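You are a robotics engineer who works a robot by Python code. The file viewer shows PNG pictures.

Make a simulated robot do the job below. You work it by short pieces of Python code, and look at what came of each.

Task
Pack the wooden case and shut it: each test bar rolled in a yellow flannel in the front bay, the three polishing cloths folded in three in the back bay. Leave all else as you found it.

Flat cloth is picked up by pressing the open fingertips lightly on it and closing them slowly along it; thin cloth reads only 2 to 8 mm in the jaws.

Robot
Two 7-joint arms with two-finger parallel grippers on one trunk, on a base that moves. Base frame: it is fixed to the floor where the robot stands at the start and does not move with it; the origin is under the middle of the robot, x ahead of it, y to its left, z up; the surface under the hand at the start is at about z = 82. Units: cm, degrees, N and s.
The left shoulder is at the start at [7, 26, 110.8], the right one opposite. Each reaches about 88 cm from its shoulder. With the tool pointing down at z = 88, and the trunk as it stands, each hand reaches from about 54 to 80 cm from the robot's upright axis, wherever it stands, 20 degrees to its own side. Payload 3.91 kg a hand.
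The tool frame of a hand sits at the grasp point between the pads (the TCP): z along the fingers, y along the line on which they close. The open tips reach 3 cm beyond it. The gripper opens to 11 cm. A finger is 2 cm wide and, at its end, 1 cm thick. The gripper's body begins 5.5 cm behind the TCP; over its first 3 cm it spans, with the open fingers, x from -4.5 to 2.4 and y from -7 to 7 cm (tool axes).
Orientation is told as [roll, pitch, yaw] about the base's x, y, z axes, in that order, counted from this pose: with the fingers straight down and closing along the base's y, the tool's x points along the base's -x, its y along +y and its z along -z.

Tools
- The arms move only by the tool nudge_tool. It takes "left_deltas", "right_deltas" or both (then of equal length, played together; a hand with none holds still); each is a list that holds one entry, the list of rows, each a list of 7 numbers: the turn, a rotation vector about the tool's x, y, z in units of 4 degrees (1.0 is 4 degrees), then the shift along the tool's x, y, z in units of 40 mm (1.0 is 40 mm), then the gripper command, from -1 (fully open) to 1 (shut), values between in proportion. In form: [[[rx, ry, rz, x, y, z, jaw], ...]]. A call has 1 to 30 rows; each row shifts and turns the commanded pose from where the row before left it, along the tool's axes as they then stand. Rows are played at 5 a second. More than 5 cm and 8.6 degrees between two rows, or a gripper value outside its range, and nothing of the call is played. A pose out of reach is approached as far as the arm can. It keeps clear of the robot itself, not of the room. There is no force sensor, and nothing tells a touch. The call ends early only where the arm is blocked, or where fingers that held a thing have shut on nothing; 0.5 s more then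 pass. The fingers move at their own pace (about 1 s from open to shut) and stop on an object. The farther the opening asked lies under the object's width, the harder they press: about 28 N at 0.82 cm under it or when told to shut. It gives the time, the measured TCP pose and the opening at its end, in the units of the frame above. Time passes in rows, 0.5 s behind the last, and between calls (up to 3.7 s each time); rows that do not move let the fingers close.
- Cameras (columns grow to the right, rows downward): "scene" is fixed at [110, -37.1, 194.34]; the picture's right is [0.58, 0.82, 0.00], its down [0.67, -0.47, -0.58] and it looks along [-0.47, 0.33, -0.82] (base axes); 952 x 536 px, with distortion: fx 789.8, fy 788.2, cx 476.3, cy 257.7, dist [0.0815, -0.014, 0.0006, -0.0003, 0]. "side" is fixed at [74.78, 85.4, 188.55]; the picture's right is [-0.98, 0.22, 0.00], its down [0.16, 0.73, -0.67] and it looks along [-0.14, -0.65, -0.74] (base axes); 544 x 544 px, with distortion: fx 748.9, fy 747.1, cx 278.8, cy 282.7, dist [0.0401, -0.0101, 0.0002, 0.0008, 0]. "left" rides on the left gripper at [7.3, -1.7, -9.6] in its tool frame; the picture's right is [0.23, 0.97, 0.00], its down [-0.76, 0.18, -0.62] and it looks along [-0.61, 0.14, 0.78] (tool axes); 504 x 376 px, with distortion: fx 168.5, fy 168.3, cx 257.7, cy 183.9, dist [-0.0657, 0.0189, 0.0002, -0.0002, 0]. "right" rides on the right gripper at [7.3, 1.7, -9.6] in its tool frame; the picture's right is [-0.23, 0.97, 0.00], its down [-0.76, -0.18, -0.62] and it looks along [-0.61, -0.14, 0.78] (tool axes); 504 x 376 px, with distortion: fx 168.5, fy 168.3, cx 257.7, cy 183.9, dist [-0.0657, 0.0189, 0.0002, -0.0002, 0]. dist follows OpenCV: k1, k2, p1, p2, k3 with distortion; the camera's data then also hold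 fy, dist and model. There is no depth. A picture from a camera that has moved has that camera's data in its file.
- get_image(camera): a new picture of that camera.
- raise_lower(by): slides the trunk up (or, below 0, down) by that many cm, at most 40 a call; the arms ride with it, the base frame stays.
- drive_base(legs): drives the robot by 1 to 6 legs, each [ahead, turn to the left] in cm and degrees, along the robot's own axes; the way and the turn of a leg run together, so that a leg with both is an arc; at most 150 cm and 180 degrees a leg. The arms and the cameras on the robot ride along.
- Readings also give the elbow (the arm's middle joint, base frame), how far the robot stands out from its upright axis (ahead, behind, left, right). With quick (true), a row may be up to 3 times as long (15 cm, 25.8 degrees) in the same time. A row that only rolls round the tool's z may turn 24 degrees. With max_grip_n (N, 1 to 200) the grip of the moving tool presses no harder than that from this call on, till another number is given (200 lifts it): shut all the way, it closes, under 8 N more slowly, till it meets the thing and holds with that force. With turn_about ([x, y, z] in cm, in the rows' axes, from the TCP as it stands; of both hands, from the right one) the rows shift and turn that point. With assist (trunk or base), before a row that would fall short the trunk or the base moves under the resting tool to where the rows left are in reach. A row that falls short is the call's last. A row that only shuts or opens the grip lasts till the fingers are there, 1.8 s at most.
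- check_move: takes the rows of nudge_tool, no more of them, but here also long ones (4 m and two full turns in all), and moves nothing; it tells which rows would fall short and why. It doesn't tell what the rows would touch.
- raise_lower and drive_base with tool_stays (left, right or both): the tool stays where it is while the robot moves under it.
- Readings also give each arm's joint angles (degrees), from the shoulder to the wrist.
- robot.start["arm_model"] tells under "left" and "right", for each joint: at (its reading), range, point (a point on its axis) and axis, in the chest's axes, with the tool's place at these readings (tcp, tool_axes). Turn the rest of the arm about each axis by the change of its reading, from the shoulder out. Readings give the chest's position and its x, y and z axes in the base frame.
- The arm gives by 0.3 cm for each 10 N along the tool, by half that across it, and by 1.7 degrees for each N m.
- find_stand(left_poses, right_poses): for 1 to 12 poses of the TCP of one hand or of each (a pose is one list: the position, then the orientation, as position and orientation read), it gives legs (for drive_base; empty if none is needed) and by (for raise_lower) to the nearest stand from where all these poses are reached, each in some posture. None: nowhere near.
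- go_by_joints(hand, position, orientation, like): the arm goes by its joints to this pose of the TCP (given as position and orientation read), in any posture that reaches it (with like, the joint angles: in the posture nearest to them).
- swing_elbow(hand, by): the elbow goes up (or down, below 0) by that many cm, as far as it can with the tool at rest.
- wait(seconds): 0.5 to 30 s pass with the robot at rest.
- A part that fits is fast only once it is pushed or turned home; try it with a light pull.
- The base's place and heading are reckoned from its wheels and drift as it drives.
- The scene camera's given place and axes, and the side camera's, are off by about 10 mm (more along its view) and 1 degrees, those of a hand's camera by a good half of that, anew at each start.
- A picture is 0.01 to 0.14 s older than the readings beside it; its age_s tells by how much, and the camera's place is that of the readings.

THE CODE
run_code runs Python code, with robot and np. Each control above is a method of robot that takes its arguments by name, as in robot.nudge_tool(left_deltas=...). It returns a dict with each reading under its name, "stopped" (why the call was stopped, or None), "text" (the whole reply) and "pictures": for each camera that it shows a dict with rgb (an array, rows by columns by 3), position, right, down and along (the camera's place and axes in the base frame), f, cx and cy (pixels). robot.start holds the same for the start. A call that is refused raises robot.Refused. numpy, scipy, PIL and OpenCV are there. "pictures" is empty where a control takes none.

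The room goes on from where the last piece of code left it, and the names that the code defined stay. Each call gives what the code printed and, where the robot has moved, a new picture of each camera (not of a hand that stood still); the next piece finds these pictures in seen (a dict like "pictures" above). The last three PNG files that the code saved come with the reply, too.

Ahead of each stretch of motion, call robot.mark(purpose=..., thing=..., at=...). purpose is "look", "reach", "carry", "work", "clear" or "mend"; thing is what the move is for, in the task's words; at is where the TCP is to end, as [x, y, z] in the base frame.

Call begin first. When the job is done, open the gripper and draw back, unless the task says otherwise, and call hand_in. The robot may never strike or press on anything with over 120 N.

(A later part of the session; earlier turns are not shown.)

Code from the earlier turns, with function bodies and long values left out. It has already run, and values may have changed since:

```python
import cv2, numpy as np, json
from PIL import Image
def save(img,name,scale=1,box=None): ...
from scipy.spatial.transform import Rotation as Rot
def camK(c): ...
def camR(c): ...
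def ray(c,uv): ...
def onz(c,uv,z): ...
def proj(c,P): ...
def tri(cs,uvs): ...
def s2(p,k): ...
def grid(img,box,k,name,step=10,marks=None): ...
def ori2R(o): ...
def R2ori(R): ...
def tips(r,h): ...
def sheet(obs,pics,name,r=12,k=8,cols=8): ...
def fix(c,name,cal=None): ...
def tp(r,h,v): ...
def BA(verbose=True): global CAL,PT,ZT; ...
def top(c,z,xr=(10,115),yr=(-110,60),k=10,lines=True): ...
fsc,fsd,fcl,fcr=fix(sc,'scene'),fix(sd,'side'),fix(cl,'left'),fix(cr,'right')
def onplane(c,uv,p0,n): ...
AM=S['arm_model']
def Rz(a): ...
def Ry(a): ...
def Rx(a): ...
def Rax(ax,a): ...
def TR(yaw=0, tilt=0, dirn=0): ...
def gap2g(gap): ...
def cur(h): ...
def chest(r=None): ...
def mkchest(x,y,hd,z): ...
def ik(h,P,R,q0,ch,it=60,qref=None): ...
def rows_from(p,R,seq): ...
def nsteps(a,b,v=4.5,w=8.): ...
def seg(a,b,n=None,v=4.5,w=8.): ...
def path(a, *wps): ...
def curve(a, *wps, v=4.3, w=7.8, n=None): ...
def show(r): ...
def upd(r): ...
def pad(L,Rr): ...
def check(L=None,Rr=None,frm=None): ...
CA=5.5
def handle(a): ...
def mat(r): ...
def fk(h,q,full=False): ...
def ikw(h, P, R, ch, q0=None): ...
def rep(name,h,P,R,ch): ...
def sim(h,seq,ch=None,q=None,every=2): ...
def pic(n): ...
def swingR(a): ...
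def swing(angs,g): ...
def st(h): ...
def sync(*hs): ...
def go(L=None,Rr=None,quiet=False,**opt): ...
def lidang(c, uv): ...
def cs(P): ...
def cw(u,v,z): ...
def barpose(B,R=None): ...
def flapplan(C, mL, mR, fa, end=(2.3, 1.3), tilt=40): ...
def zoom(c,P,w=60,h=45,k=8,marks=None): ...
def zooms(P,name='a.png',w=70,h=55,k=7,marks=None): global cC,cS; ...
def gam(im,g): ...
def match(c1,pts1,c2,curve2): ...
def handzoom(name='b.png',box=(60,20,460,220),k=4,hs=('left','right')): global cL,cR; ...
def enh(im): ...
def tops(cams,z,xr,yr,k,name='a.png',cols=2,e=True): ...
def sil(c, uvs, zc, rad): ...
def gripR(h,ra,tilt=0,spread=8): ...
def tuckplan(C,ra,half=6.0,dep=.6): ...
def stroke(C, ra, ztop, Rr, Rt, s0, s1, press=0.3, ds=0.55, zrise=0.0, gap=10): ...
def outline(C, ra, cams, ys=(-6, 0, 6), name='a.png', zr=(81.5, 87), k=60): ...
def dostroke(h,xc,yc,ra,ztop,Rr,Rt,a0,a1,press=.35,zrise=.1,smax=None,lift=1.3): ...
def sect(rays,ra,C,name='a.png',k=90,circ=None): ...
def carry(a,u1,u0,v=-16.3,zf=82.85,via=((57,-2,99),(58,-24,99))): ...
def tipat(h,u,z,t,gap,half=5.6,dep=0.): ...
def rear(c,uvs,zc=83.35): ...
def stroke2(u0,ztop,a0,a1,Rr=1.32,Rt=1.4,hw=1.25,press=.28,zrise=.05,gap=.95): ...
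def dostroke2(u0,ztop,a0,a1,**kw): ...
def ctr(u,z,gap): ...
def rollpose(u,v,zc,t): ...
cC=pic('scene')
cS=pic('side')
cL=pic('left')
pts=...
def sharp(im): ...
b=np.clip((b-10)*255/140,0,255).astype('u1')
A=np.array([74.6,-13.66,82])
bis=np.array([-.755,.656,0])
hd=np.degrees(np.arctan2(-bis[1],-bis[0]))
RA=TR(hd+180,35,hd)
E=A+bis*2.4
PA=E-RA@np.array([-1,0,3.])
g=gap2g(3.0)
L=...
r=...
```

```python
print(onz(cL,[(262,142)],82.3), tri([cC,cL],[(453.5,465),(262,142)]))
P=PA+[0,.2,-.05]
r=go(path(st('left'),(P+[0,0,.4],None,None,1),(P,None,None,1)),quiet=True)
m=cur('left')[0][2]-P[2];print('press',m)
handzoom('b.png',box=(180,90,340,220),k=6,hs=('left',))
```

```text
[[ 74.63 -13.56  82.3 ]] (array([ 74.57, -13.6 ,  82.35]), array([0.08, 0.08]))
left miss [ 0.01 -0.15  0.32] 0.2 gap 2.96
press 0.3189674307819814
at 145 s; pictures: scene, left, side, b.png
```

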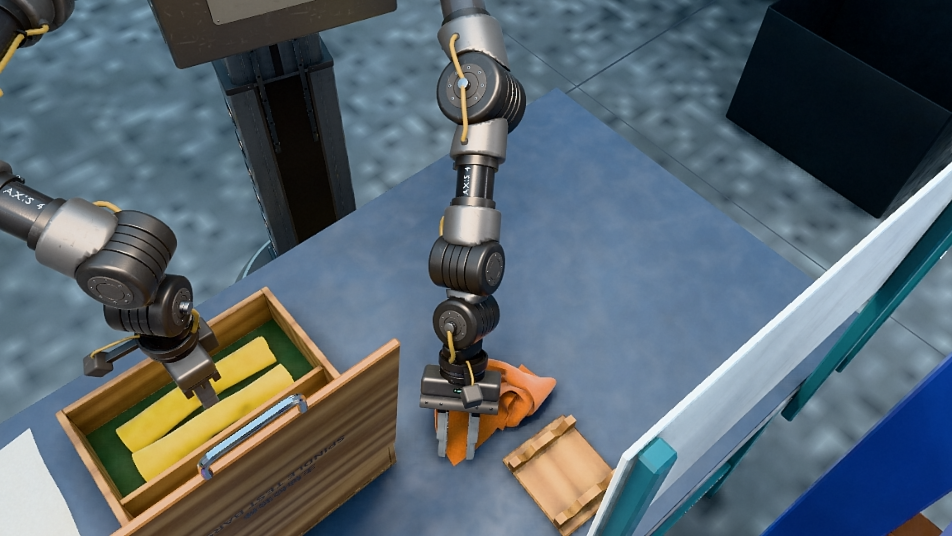

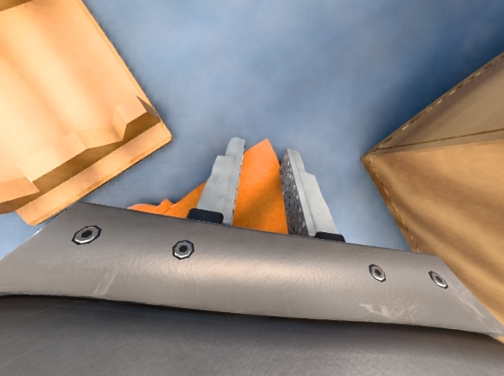

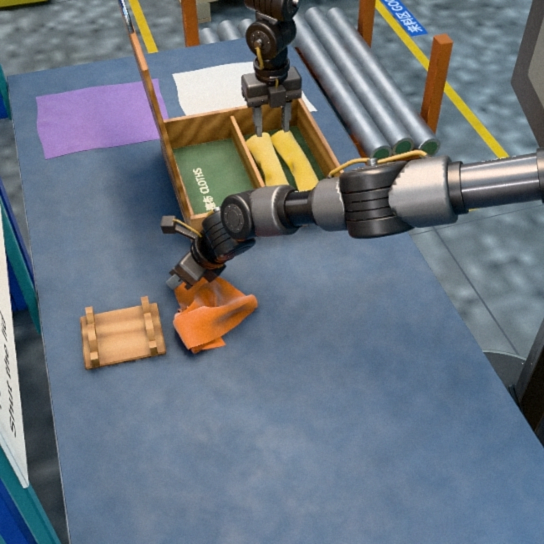

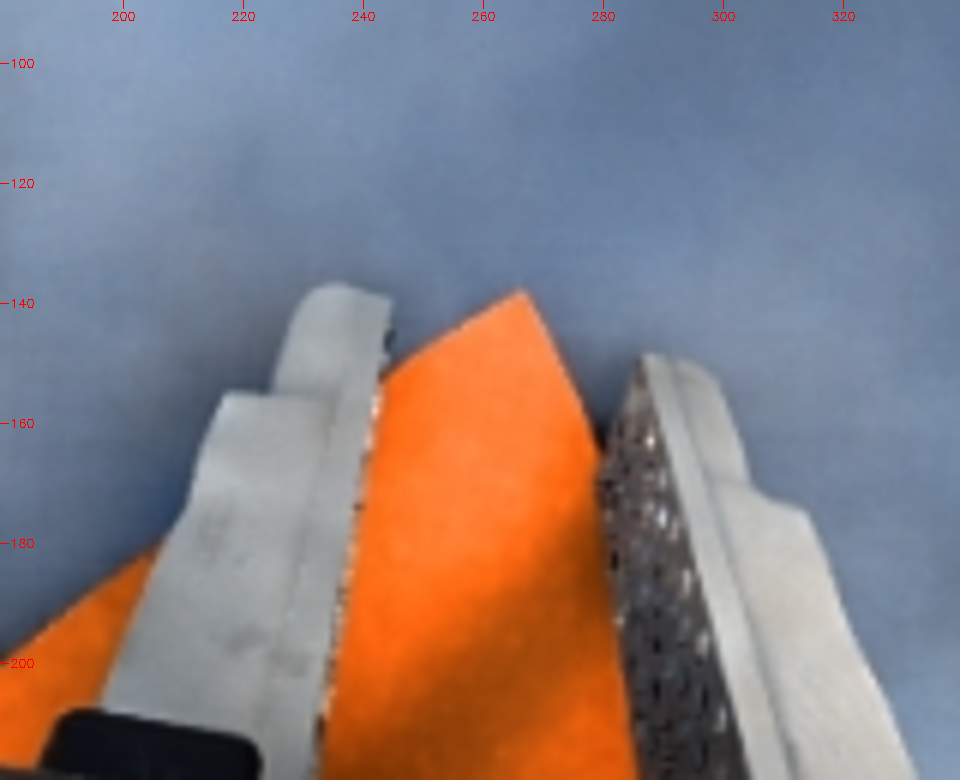

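```python
r=go(path(st('left'),(P+[0,0,-.06],None,gap2g(2.5),1),(None,None,1.,5),(None,None,1.,1)),quiet=True)
handzoom('b.png',box=(180,90,340,220),k=6,hs=('left',));zooms(E,'a.png',w=50,h=40,k=8)
```

```text
left miss [ 0.05 -0.13  0.37] 0.6 gap 0.21
at 148 s; pictures: scene, left, side, b.png, a.png
```

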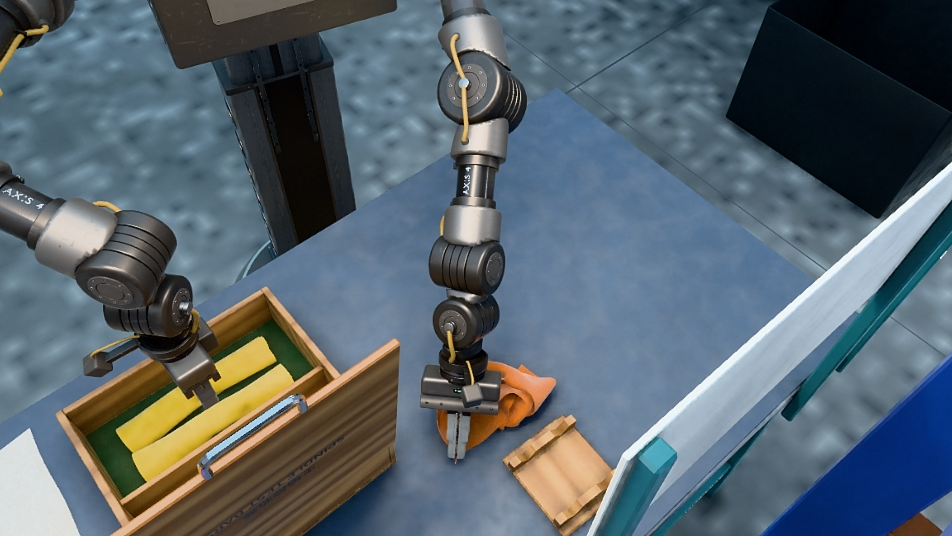

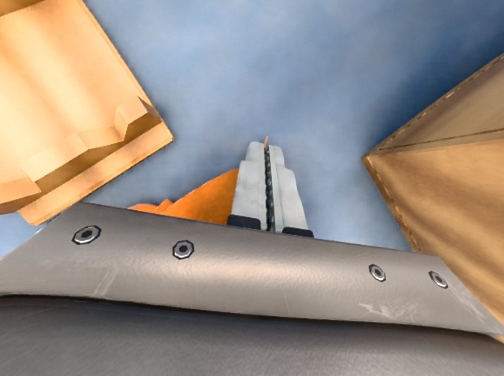

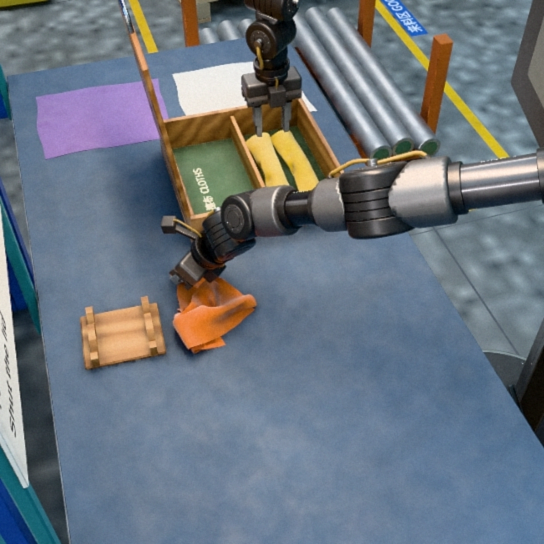

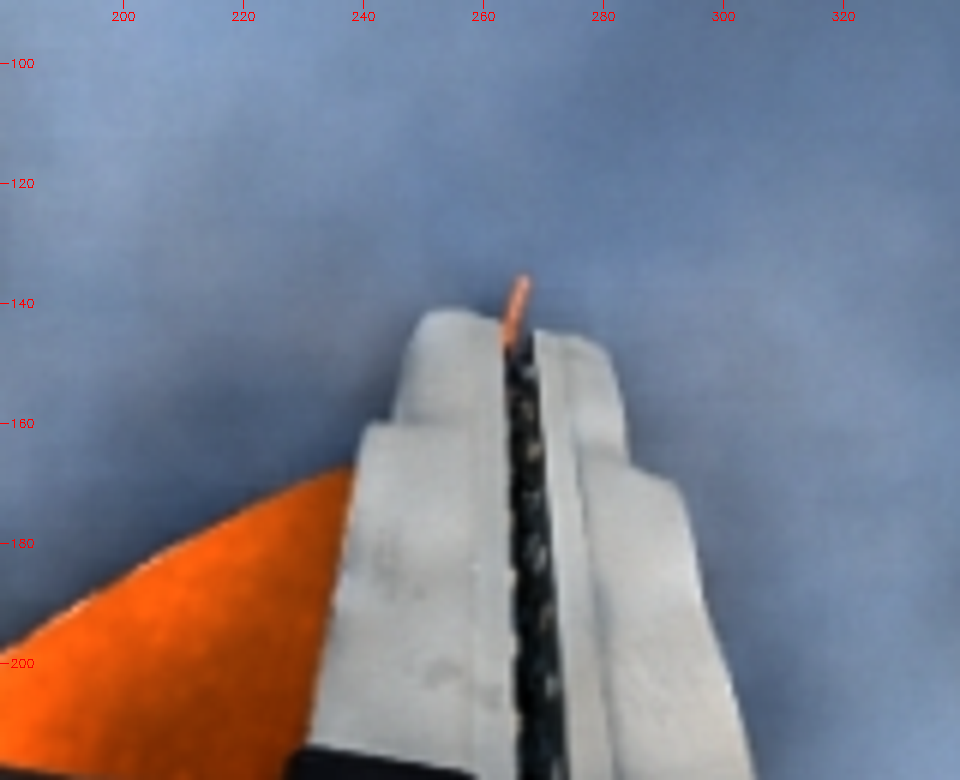

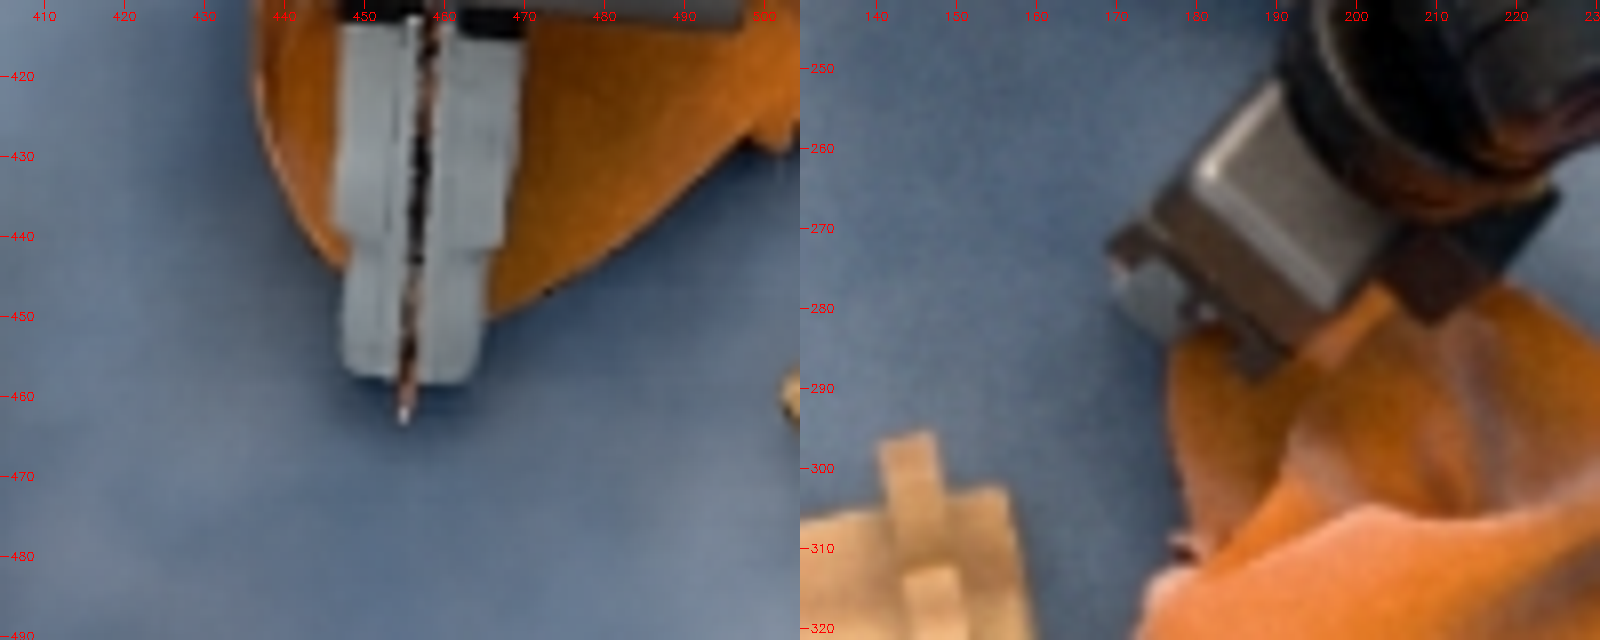

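```python
RH=TR(125,40,-55)
L=curve(st('left'),(PA+[-2.5,1.5,5],None,None),([61,-3,103],None,None),([52,3,125],RH,None),v=3.6)
sim('left',L,every=4)
r=check(L)
if 'every row' in r['text']:
    robot.mark(purpose='work',thing='orange polishing cloth',at=[52,3,125])
    r=go(L)
    zooms([53,2,103],'a.png',w=100,h=120,k=4)
```

```text
1 [ 70.69 -10.61  87.79] err 0.0 m 23 [  76    0 -115   47  -29   -7  -70] [ 46.  16. 120.]
5 [63.92 -5.41 98.3 ] err 0.0 m 35 [ 81  18 -97  87 -49 -27 -63] [ 48.  28. 125.]
9 [ 57.83  -0.73 109.49] err 0.0 m 26 [ 95  28 -96 112 -58 -23 -48] [ 48.  34. 134.]
13 [ 53.     2.45 121.79] err 0.0 m 19 [114  36 -97 125 -58  -9 -42] [ 43.  39. 144.]
14 [ 52.   3. 125.] err 0.0 m 18 [118  37 -96 126 -58  -4 -42] [ 42.  40. 146.]
every row is in reach
left [51.96, 2.92, 125.05] [0.0, 39.9, 124.8] gap 0.21 q [120.6, 37.2, -98.5, 126.1, -55.6, -3.4, -41.9] elb [41.7, 40.4, 146.7]
right [49.71, -38.46, 97.47] [0.0, -0.2, 95.6] gap 4.6 q [95.5, 35.5, -114.8, 91.4, -68.1, 4.0, 41.1] elb [31.8, -51.3, 132.6]
t 151.7 base [-0.26, 0.19, -9.2] chest [0.1, -0.01, 130.8] stopped None
left miss [-0.04 -0.08  0.05] 0.2 gap 0.21
at 152 s; pictures: scene, left, side, a.png
```

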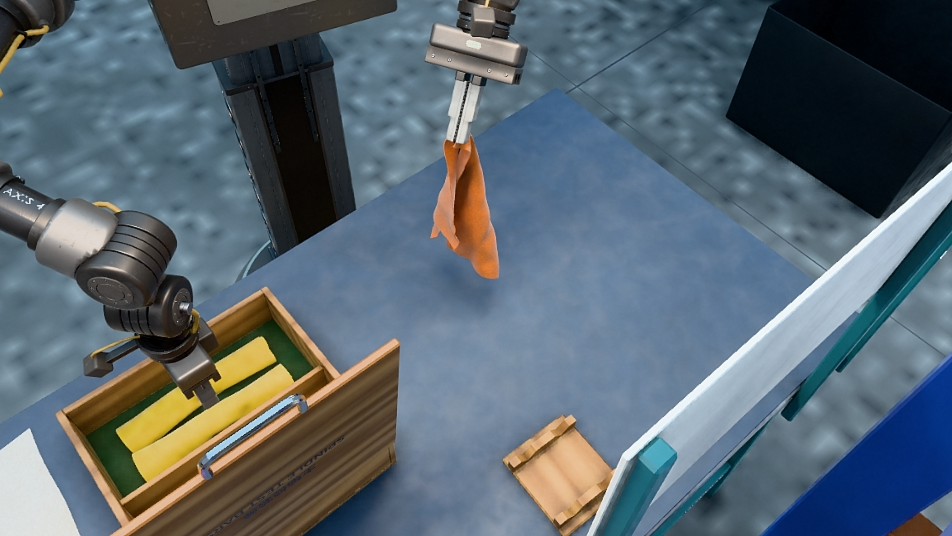

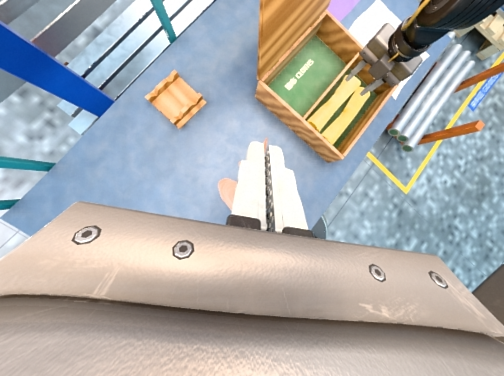

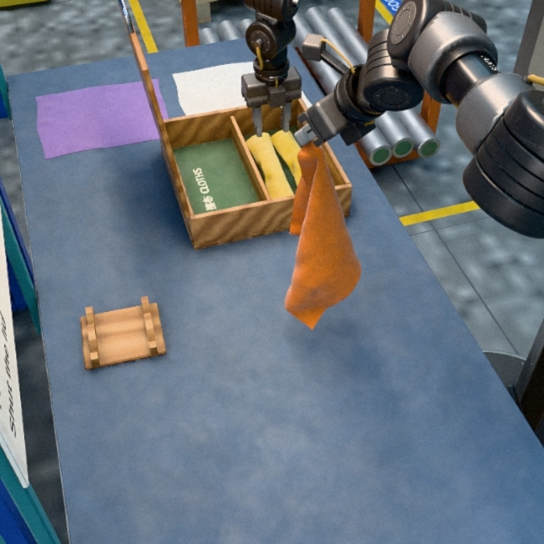

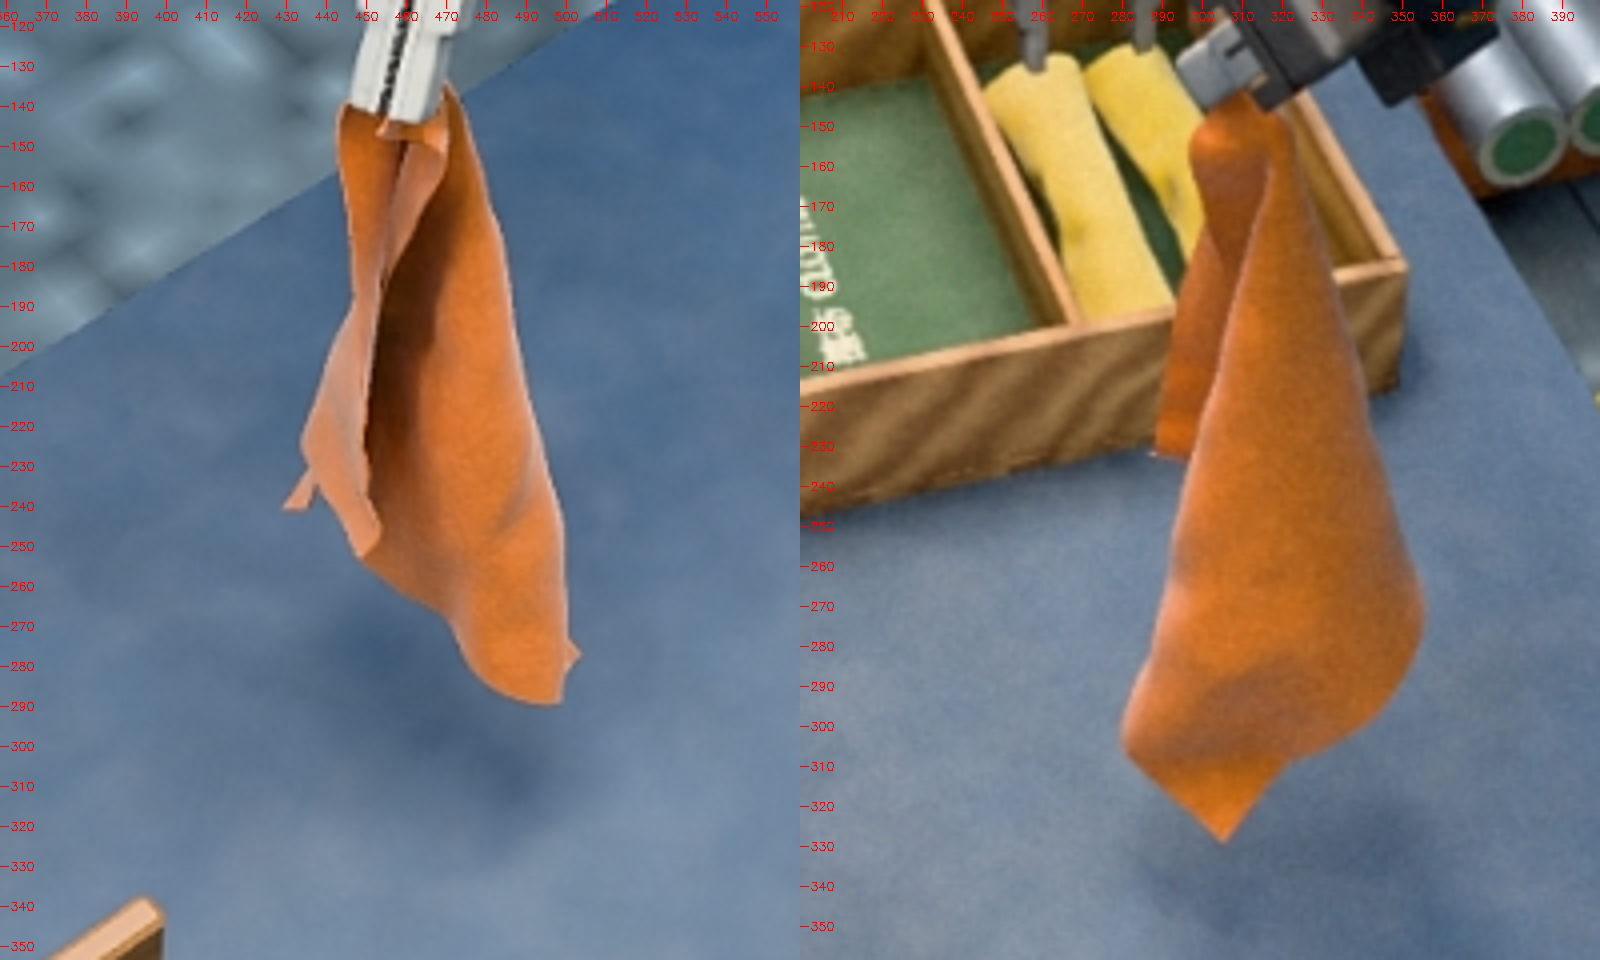

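```python
cC=pic('scene');cS=pic('side');cR=pic('right')
grid(cC['rgb'],(410,125,520,300),7,'a.png')
grid(cS['rgb'],(265,125,375,340),6,'b.png')
save(cR['rgb'],'c.png',2.5)
print(proj(cR,[[53,0,100],[53,0,90]]))
```

```text
[[265.48 334.14]
 [264.29 284.05]]
at 156 s; pictures: a.png, b.png, c.png
```

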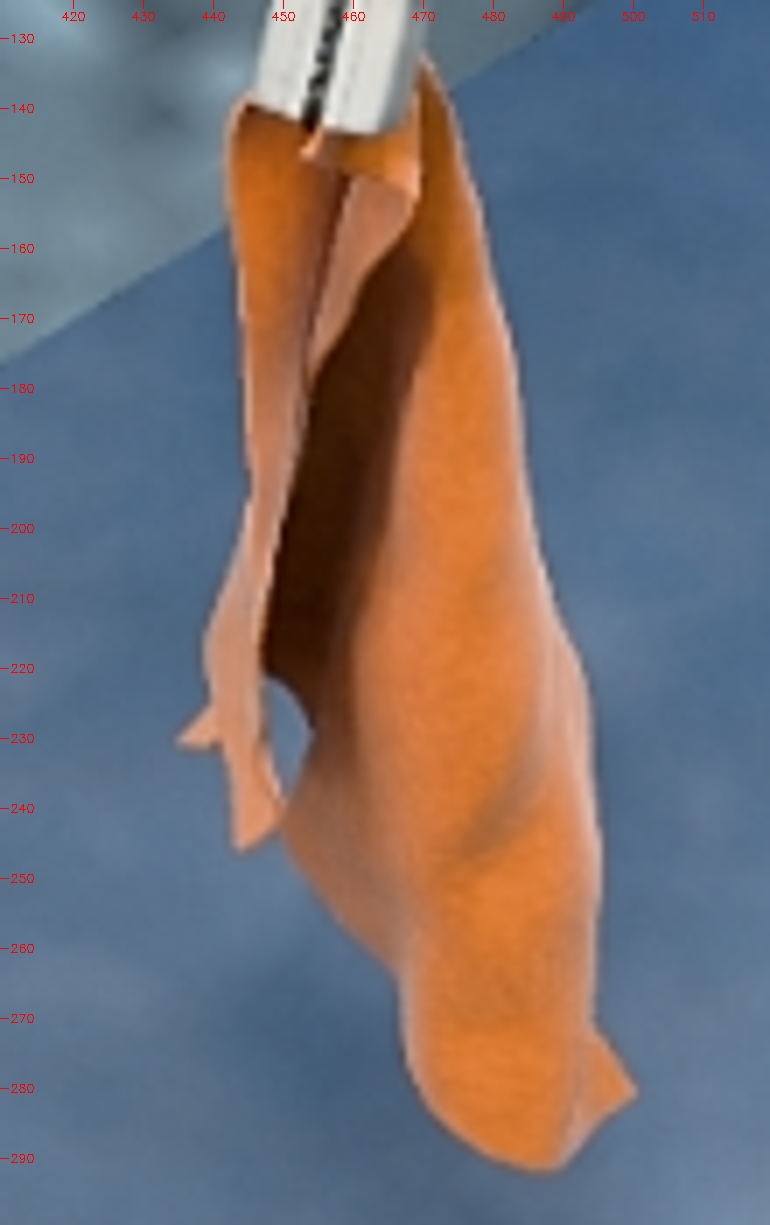

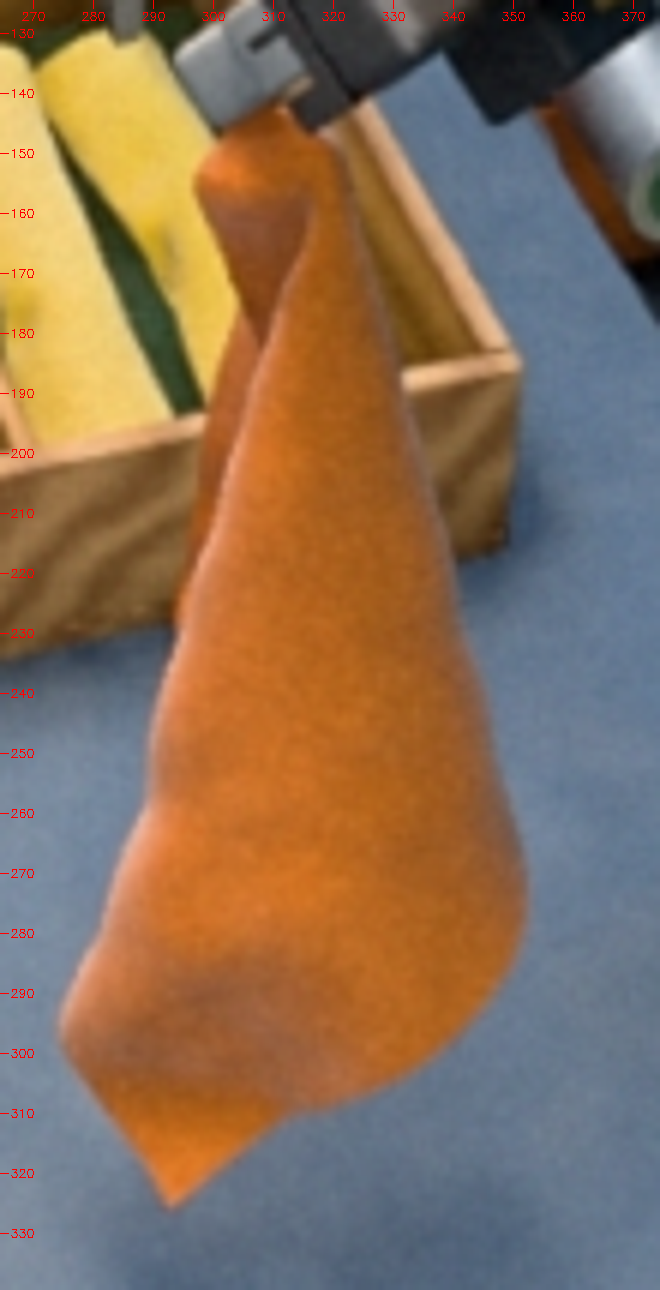

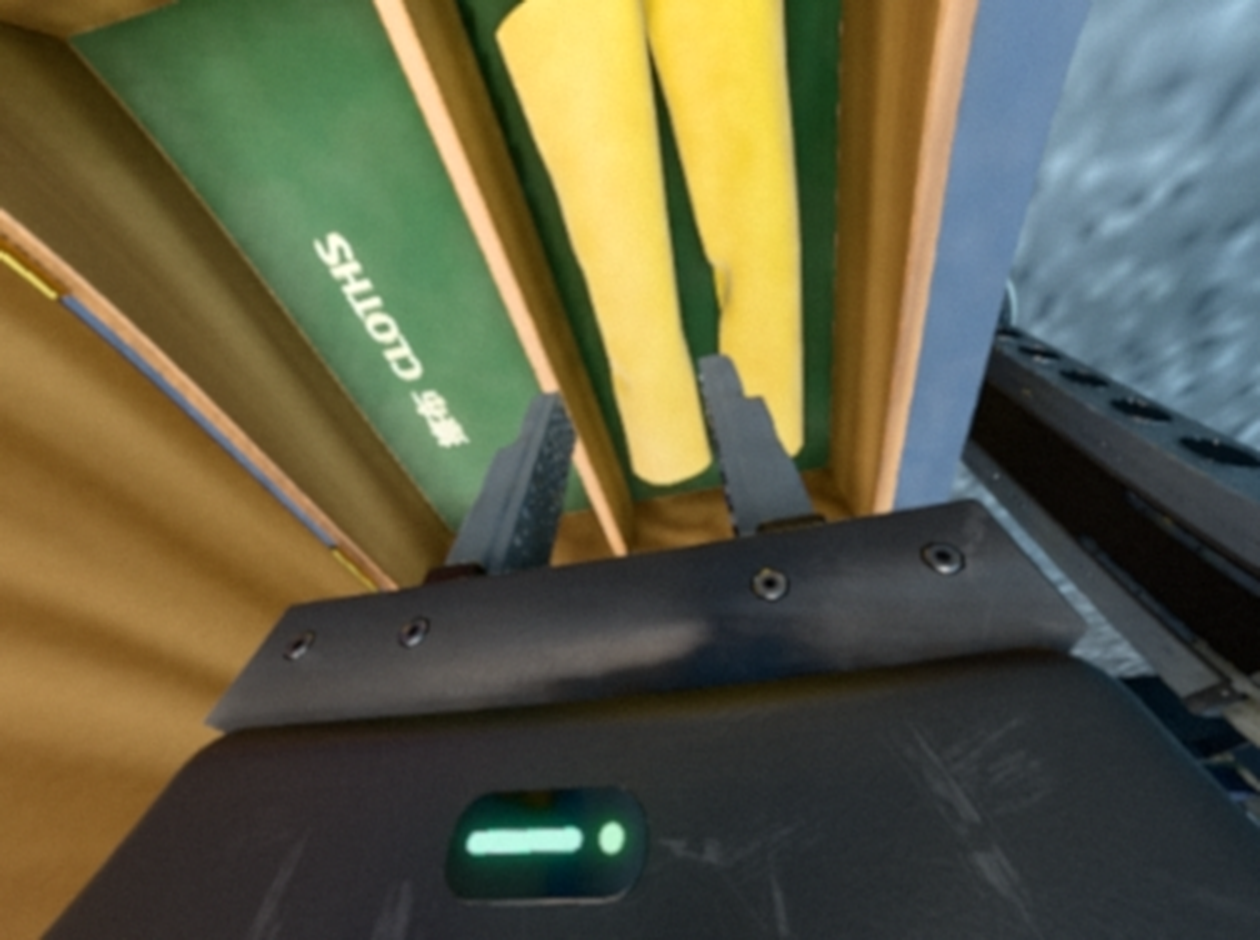

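```python
print(tri([cC,cS],[(449,252),(288,232)]),tri([cC,cS],[(429,241),(288,232)]))
print('bottom',tri([cC,cS],[(500.5,280.5),(293,326)]))
c2=pic('scene');print(np.abs(c2['rgb'][125:300,410:520].astype(int)-cC['rgb'][125:300,410:520]).mean())
tipL=cur('left')[0]+cur('left')[1]@np.array([0,0,3.]);print(tipL)
for uv in[(435,230),(444,245)]:
    for z in(91,93,95,97,99,101): p=onz(cC,[uv],z)[0];print(uv,p,np.linalg.norm(p-tipL).round(1),proj(cS,p))
grid(c2['rgb'],(410,125,520,300),6,'a.png')
ch=chest()
for t in (30,45,60):
  for d in (50,70,90):
    rep(f'{t} {d}','right',[52,-5,99],TR(d,t,d),ch)
```

```text
(array([ 54.47,  -0.77, 102.41]), array([0.05, 0.05])) (array([ 52.96,  -1.92, 102.37]), array([1.61, 1.61]))
bottom (array([55.52,  8.25, 88.88]), array([0.04, 0.04]))
1.8592554112554112
[ 53.06   1.34 122.75]
(435, 230) [42.48  4.33 91.  ] 33.6 [[361.5 289.2]]
(435, 230) [43.79  3.52 93.  ] 31.2 [[353.8  279.26]]
(435, 230) [45.1   2.72 95.  ] 28.9 [[345.97 269.15]]
(435, 230) [46.41  1.92 97.  ] 26.6 [[338.   258.86]]
(435, 230) [47.72  1.12 99.  ] 24.3 [[329.89 248.38]]
(435, 230) [ 49.03   0.32 101.  ] 22.1 [[321.63 237.7 ]]
(444, 245) [45.87  3.85 91.  ] 32.6 [[341.87 290.18]]
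(444, 245) [47.11  3.06 93.  ] 30.4 [[334.38 280.23]]
(444, 245) [48.36  2.26 95.  ] 28.2 [[326.76 270.09]]
(444, 245) [49.6   1.47 97.  ] 26.0 [[319.   259.78]]
(444, 245) [50.85  0.68 99.  ] 23.9 [[311.1  249.28]]
(444, 245) [ 52.09  -0.11 101.  ] 21.8 [[303.06 238.59]]
30 50         right  err  0.0 margin  33 [  86   12 -102  101  -51  -20  112] elbow [ 39. -38. 127.] wrist [ 46. -16. 122.]
30 70         right  err  0.0 margin  36 [  85   14 -101   95  -48   -6   89] elbow [ 39. -39. 127.] wrist [ 48. -18. 122.]
30 90         right  err  0.0 margin  35 [  86   12 -102   87  -49    9   68] elbow [ 39. -37. 128.] wrist [ 51. -18. 122.]
45 50         right  err  0.0 margin  37 [ 75  21 -96 107 -35 -30  97] elbow [ 36. -43. 121.] wrist [ 43. -21. 117.]
45 70         right  err  0.0 margin  45 [ 76  22 -95  99 -36  -8  78] elbow [ 36. -44. 122.] wrist [ 47. -23. 118.]
45 90         right  err  0.0 margin  42 [ 79  19 -97  88 -40  13  61] elbow [ 37. -42. 123.] wrist [ 50. -23. 118.]
60 50         right  err  0.0 margin  35 [ 63  27 -92 109 -14 -30  74] elbow [ 31. -46. 115.] wrist [ 40. -25. 111.]
60 70         right  err  0.0 margin  45 [ 66  28 -91  99 -22  -4  66] elbow [ 32. -46. 117.] wrist [ 45. -27. 112.]
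60 90         right  err  0.0 margin  46 [ 71  23 -93  86 -30  21  55] elbow [ 35. -44. 119.] wrist [ 50. -27. 114.]
at 159 s; pictures: a.png
```

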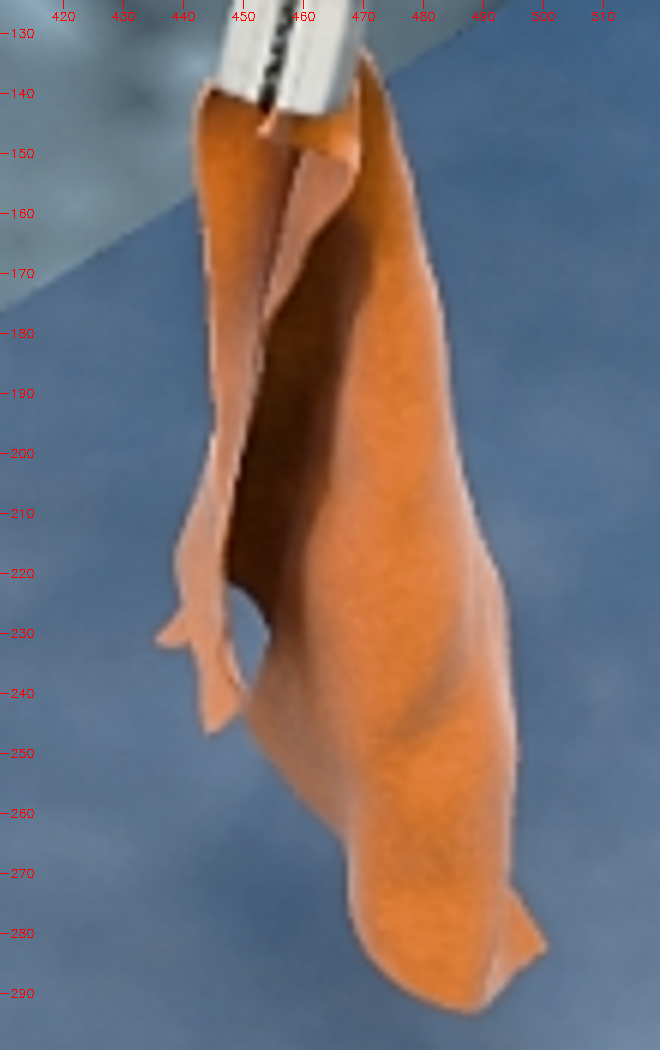

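```python
RG=TR(92,60,92);g=gap2g(3.0)
Rr=curve(st('right'),([51,-27,102],TR(94,25,92),g),([53,-11,106],RG,g))
sim('right',Rr,every=3)
r=check(None,Rr)
if 'every row' in r['text']:
    robot.mark(purpose='reach',thing='orange polishing cloth',at=[53,-2,104])
    r=go(None,Rr)
    cR=pic('right');grid(cR['rgb'],(150,0,400,250),4,'b.png',step=20);zooms([53,0,103],'a.png',w=60,h=70,k=6)
```

```text
1 [ 50.06 -34.92  99.  ] err 0.0 m 20 [  97   35 -114   93  -64   10   44] [ 32. -51. 133.]
4 [ 51.28 -24.73 102.7 ] err 0.0 m 29 [  92   35 -104   93  -55   21   49] [ 32. -51. 131.]
7 [ 52.56 -14.45 105.36] err 0.0 m 41 [ 81  32 -92  90 -43  28  54] [ 33. -49. 126.]
8 [ 53. -11. 106.] err 0.0 m 45 [ 77  30 -88  89 -39  29  55] [ 33. -48. 123.]
every row is in reach
left [51.93, 2.93, 125.05] [0.0, 40.0, 124.8] gap 0.21 q [120.5, 37.2, -98.5, 126.1, -55.5, -3.5, -41.9] elb [41.7, 40.4, 146.7]
right [52.97, -11.21, 105.92] [0.3, -60.1, 91.6] gap 3.17 q [77.0, 30.1, -88.1, 88.5, -38.7, 29.2, 55.1] elb [33.3, -48.2, 123.2]
t 161.2 base [-0.26, 0.19, -9.2] chest [0.05, 0.01, 130.82] stopped None
right miss [-0.03 -0.21 -0.08] 0.2 gap 3.17
at 161 s; pictures: scene, right, side, b.png, a.png
```

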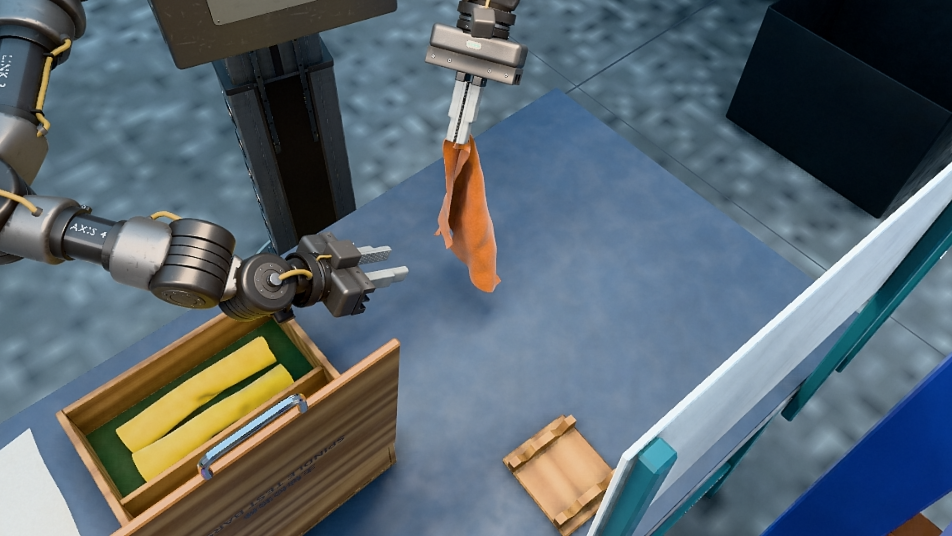

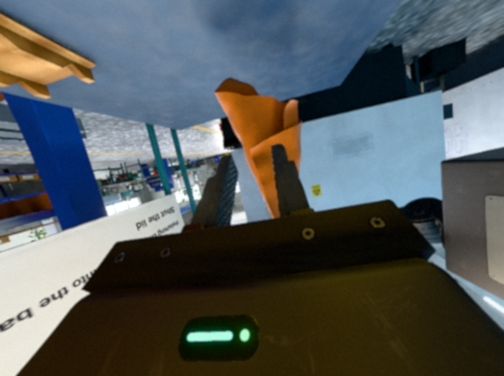

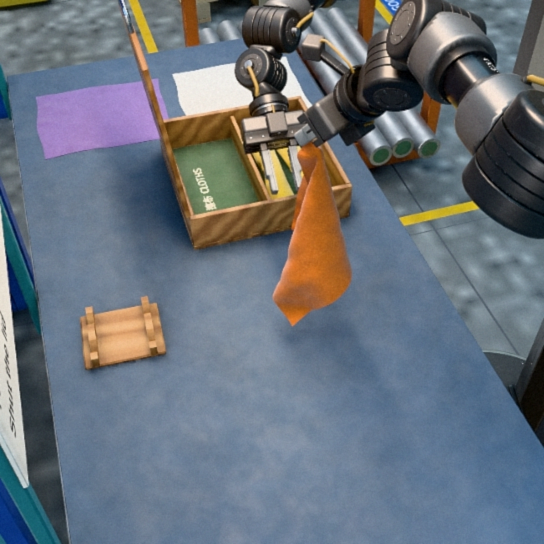

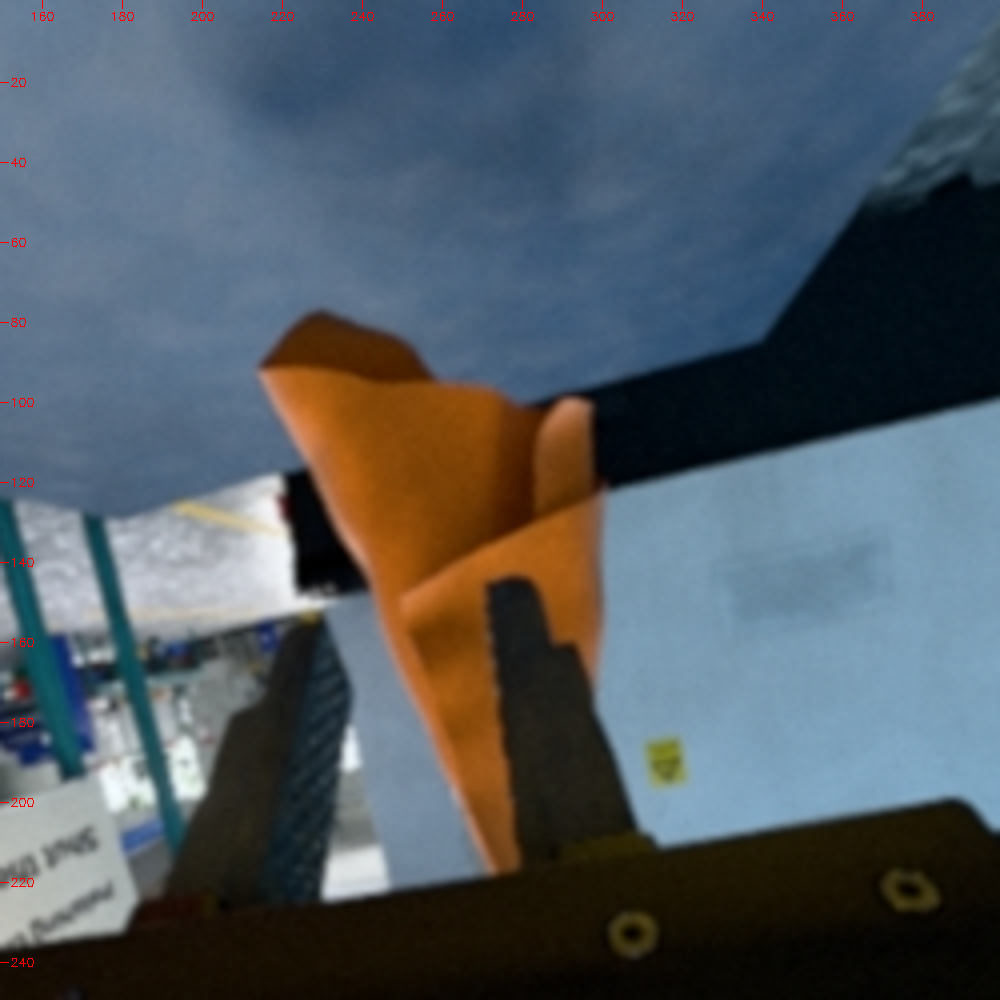

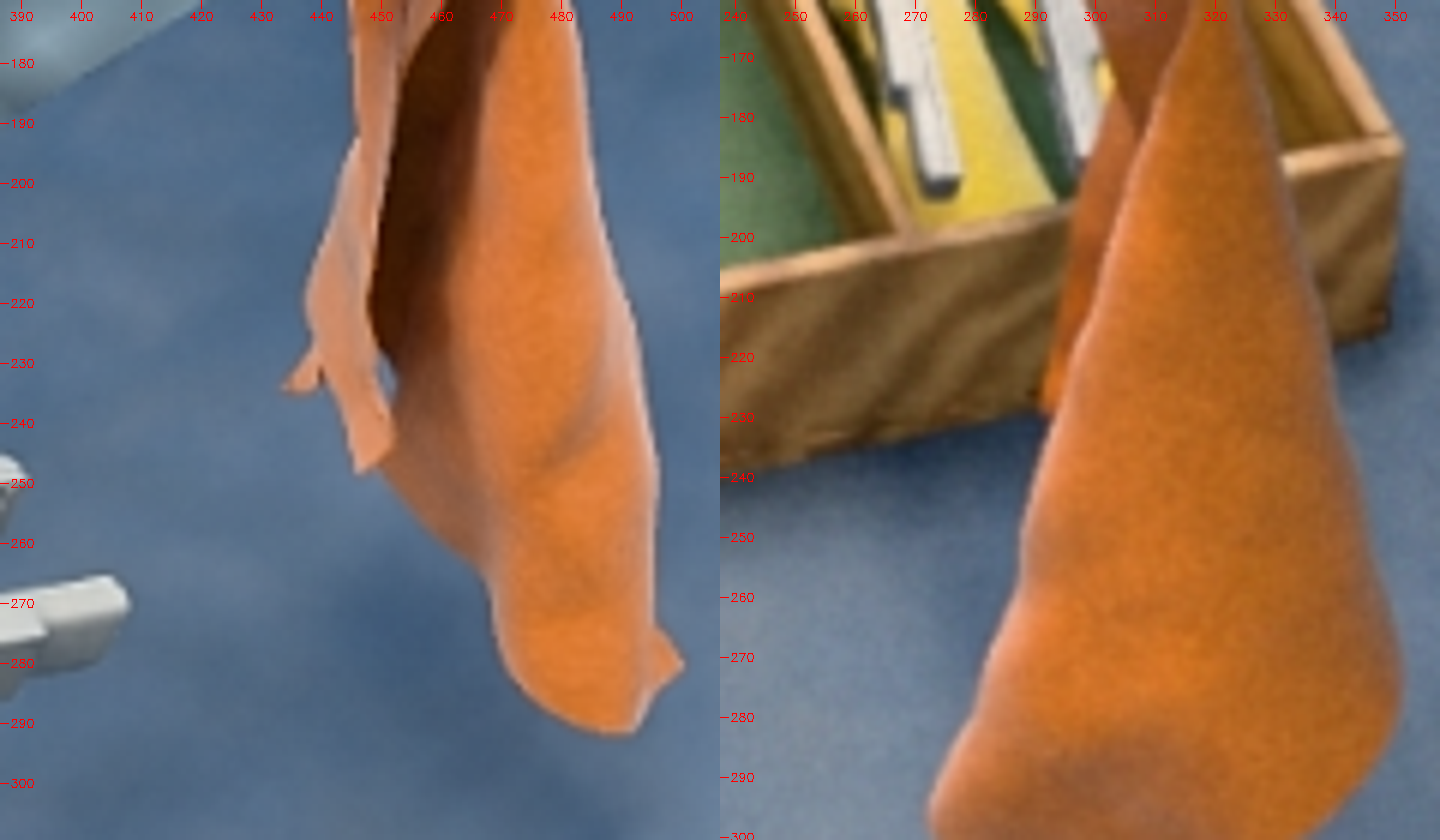

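```python
cC=pic('scene');cR=pic('right');cS=pic('side')
a=grid(gam(cR['rgb'],.7),(230,90,320,225),8,None);b=grid(cC['rgb'],(420,135,480,270),8,None)
Image.fromarray(np.hstack([a,b])).save('a.png')
```

```text
at 161 s; pictures: a.png
```

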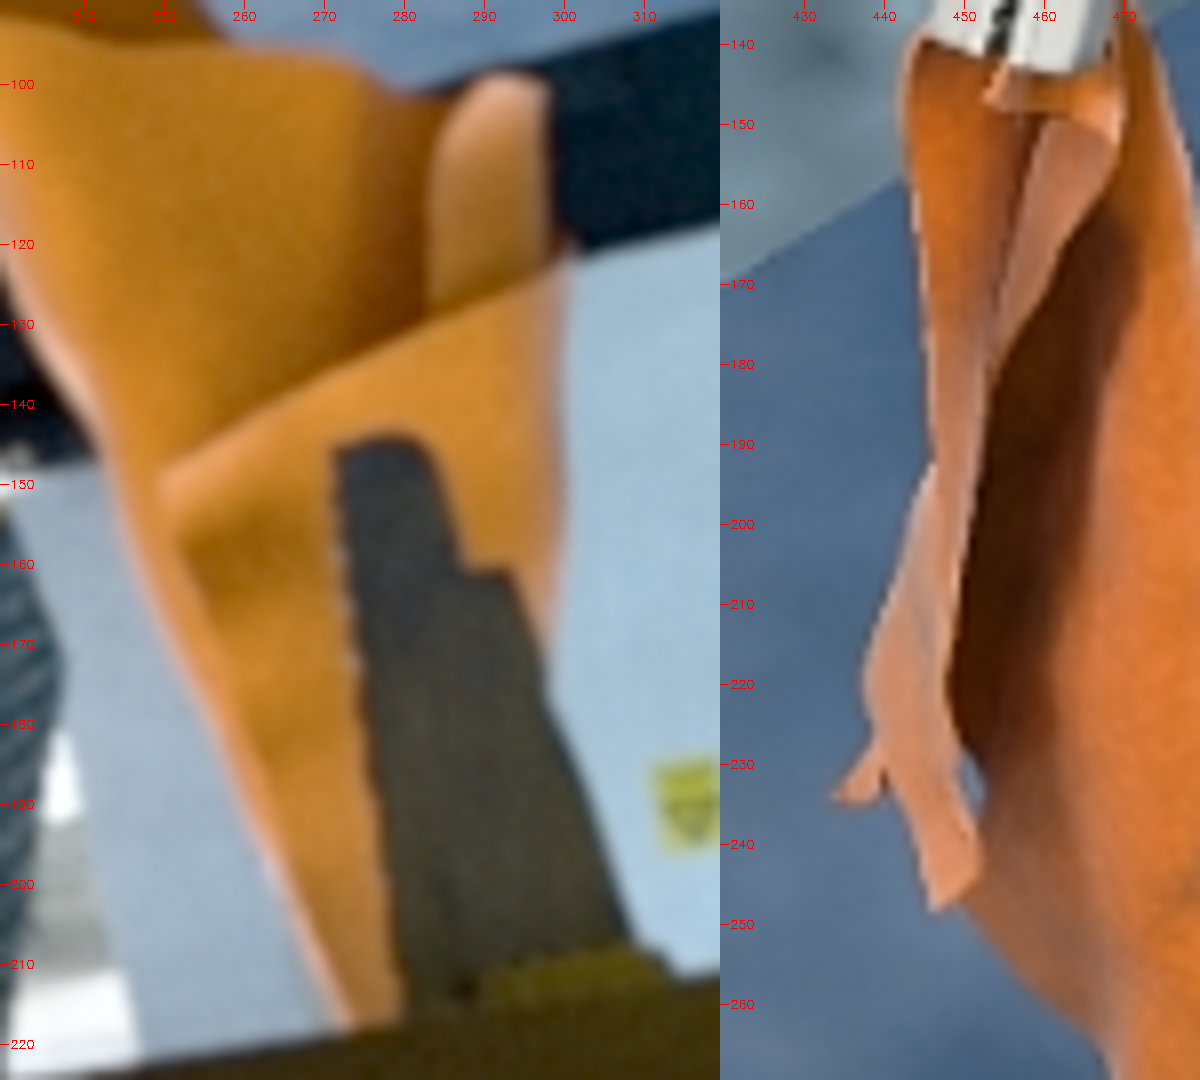

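```python
print('c2',tri([cC,cR],[(446,248.5),(249.5,149)]))
for q in [(433.5,234),(437.5,221),(440,232)]:
    print(q,[ (w,tri([cC,cR],[q,w])) for w in[(300,121),(298,100),(292,99)]])
print('short edge');match(cC,[(452,242),(449,228),(448,215),(450,200),(452.5,185)],cR,[(249.5,149),(251.5,158),(255,170),(261,187),(268,205),(274,218)])
print('long edge');match(cC,[(444,240),(441,231),(438.5,225),(437.5,220)],cR,[(249.5,149),(260,141),(270,135.5),(283,129),(300,122)])
print('rear');match(cC,[(437.5,220),(440,208),(445,195)],cR,[(300,122),(300,150),(298,172)])
```

```text
c2 (array([ 53.89,  -0.95, 102.85]), array([0.02, 0.02]))
(433.5, 234) [((300, 121), (array([ 47.68,   0.23, 100.08]), array([1.06, 1.06]))), ((298, 100), (array([46.7 ,  1.21, 97.45]), array([0.44, 0.44]))), ((292, 99), (array([47.13,  1.16, 97.37]), array([0.04, 0.04])))]
(437.5, 221) [((300, 121), (array([ 46.76,   1.98, 100.12]), array([0.39, 0.39]))), ((298, 100), (array([45.72,  3.01, 97.33]), array([0.3, 0.3]))), ((292, 99), (array([46.21,  2.91, 97.29]), array([0.72, 0.72])))]
(440, 232) [((300, 121), (array([47.58,  1.37, 99.82]), array([1.19, 1.19]))), ((298, 100), (array([46.55,  2.44, 97.04]), array([0.55, 0.55]))), ((292, 99), (array([46.99,  2.39, 96.96]), array([0.13, 0.13])))]
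short edge
(452, 242) [([54.0, 0.0, 103.7], np.float64(0.0))]
(449, 228) [([53.7, -0.2, 106.8], np.float64(0.01))]
(448, 215) [([53.3, -0.1, 109.4], np.float64(0.02))]
(450, 200) [([52.9, 0.5, 111.8], np.float64(0.0))]
(452.5, 185) []
long edge
(444, 240) [([51.9, 0.0, 101.9], np.float64(0.0))]
(441, 231) [([49.9, 0.8, 101.3], np.float64(0.0))]
(438.5, 225) [([48.5, 1.3, 100.9], np.float64(0.01))]
(437.5, 220) [([47.4, 1.8, 100.7], np.float64(0.0))]
rear
(437.5, 220) []
(440, 208) [([46.6, 2.9, 101.9], np.float64(0.01))]
(445, 195) [([47.1, 3.4, 105.1], np.float64(0.0))]
at 161 s; pictures: none, as the robot has not moved
```

```python
ax0=np.array([52.3,3.0,0]);pl,Rl,_=st('left')
L=[(ax0+Rz(a)@(pl-ax0),Rz(a)@Rl,1.) for a in np.linspace(0,-45,9)[1:]]
RG=TR(108,70,108);c2p=np.array([50.6,-.9,102.85])
Pg=c2p+[0,0,1.1]-RG[:,2]*7.0
Rr=path(st('right'),(Pg,RG,None,8))
sim('left',L,every=7);sim('right',Rr,every=7)
r=check(L,Rr)
if 'every row' in r['text']:
    robot.mark(purpose='reach',thing='orange polishing cloth',at=[50.6,-1,104])
    r=go(L,Rr)
```

```text
1 [ 52.     3.03 125.  ] err 0.0 m 20 [119  39 -97 124 -54   0 -50] [ 42.  41. 146.]
8 [ 52.09   3.21 125.  ] err 0.0 m 33 [112  40 -95 108 -51  30 -96] [ 43.  42. 142.]
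1 [ 52.95 -10.52 106.04] err 0.0 m 45 [ 77  29 -88  87 -39  32  53] [ 34. -47. 123.]
8 [ 52.63  -7.16 106.34] err 0.0 m 41 [ 77  19 -91  72 -43  51  41] [ 37. -42. 123.]
every row is in reach
left [52.03, 3.13, 125.01] [0.0, 40.1, 79.9] gap 0.21 q [115.0, 39.6, -99.4, 107.9, -47.5, 31.0, -94.9] elb [42.5, 41.6, 143.5]
right [52.61, -7.4, 106.3] [0.0, -70.2, 108.0] gap 3.17 q [78.0, 19.8, -92.8, 72.3, -39.4, 52.4, 43.1] elb [36.6, -42.2, 123.0]
t 163.6 base [-0.26, 0.19, -9.2] chest [0.01, 0.0, 130.84] stopped None
left miss [-0.06 -0.08  0.01] 0.1 gap 0.21
right miss [-0.02 -0.24 -0.04] 0.2 gap 3.17
at 164 s; pictures: scene, right, left, side
```

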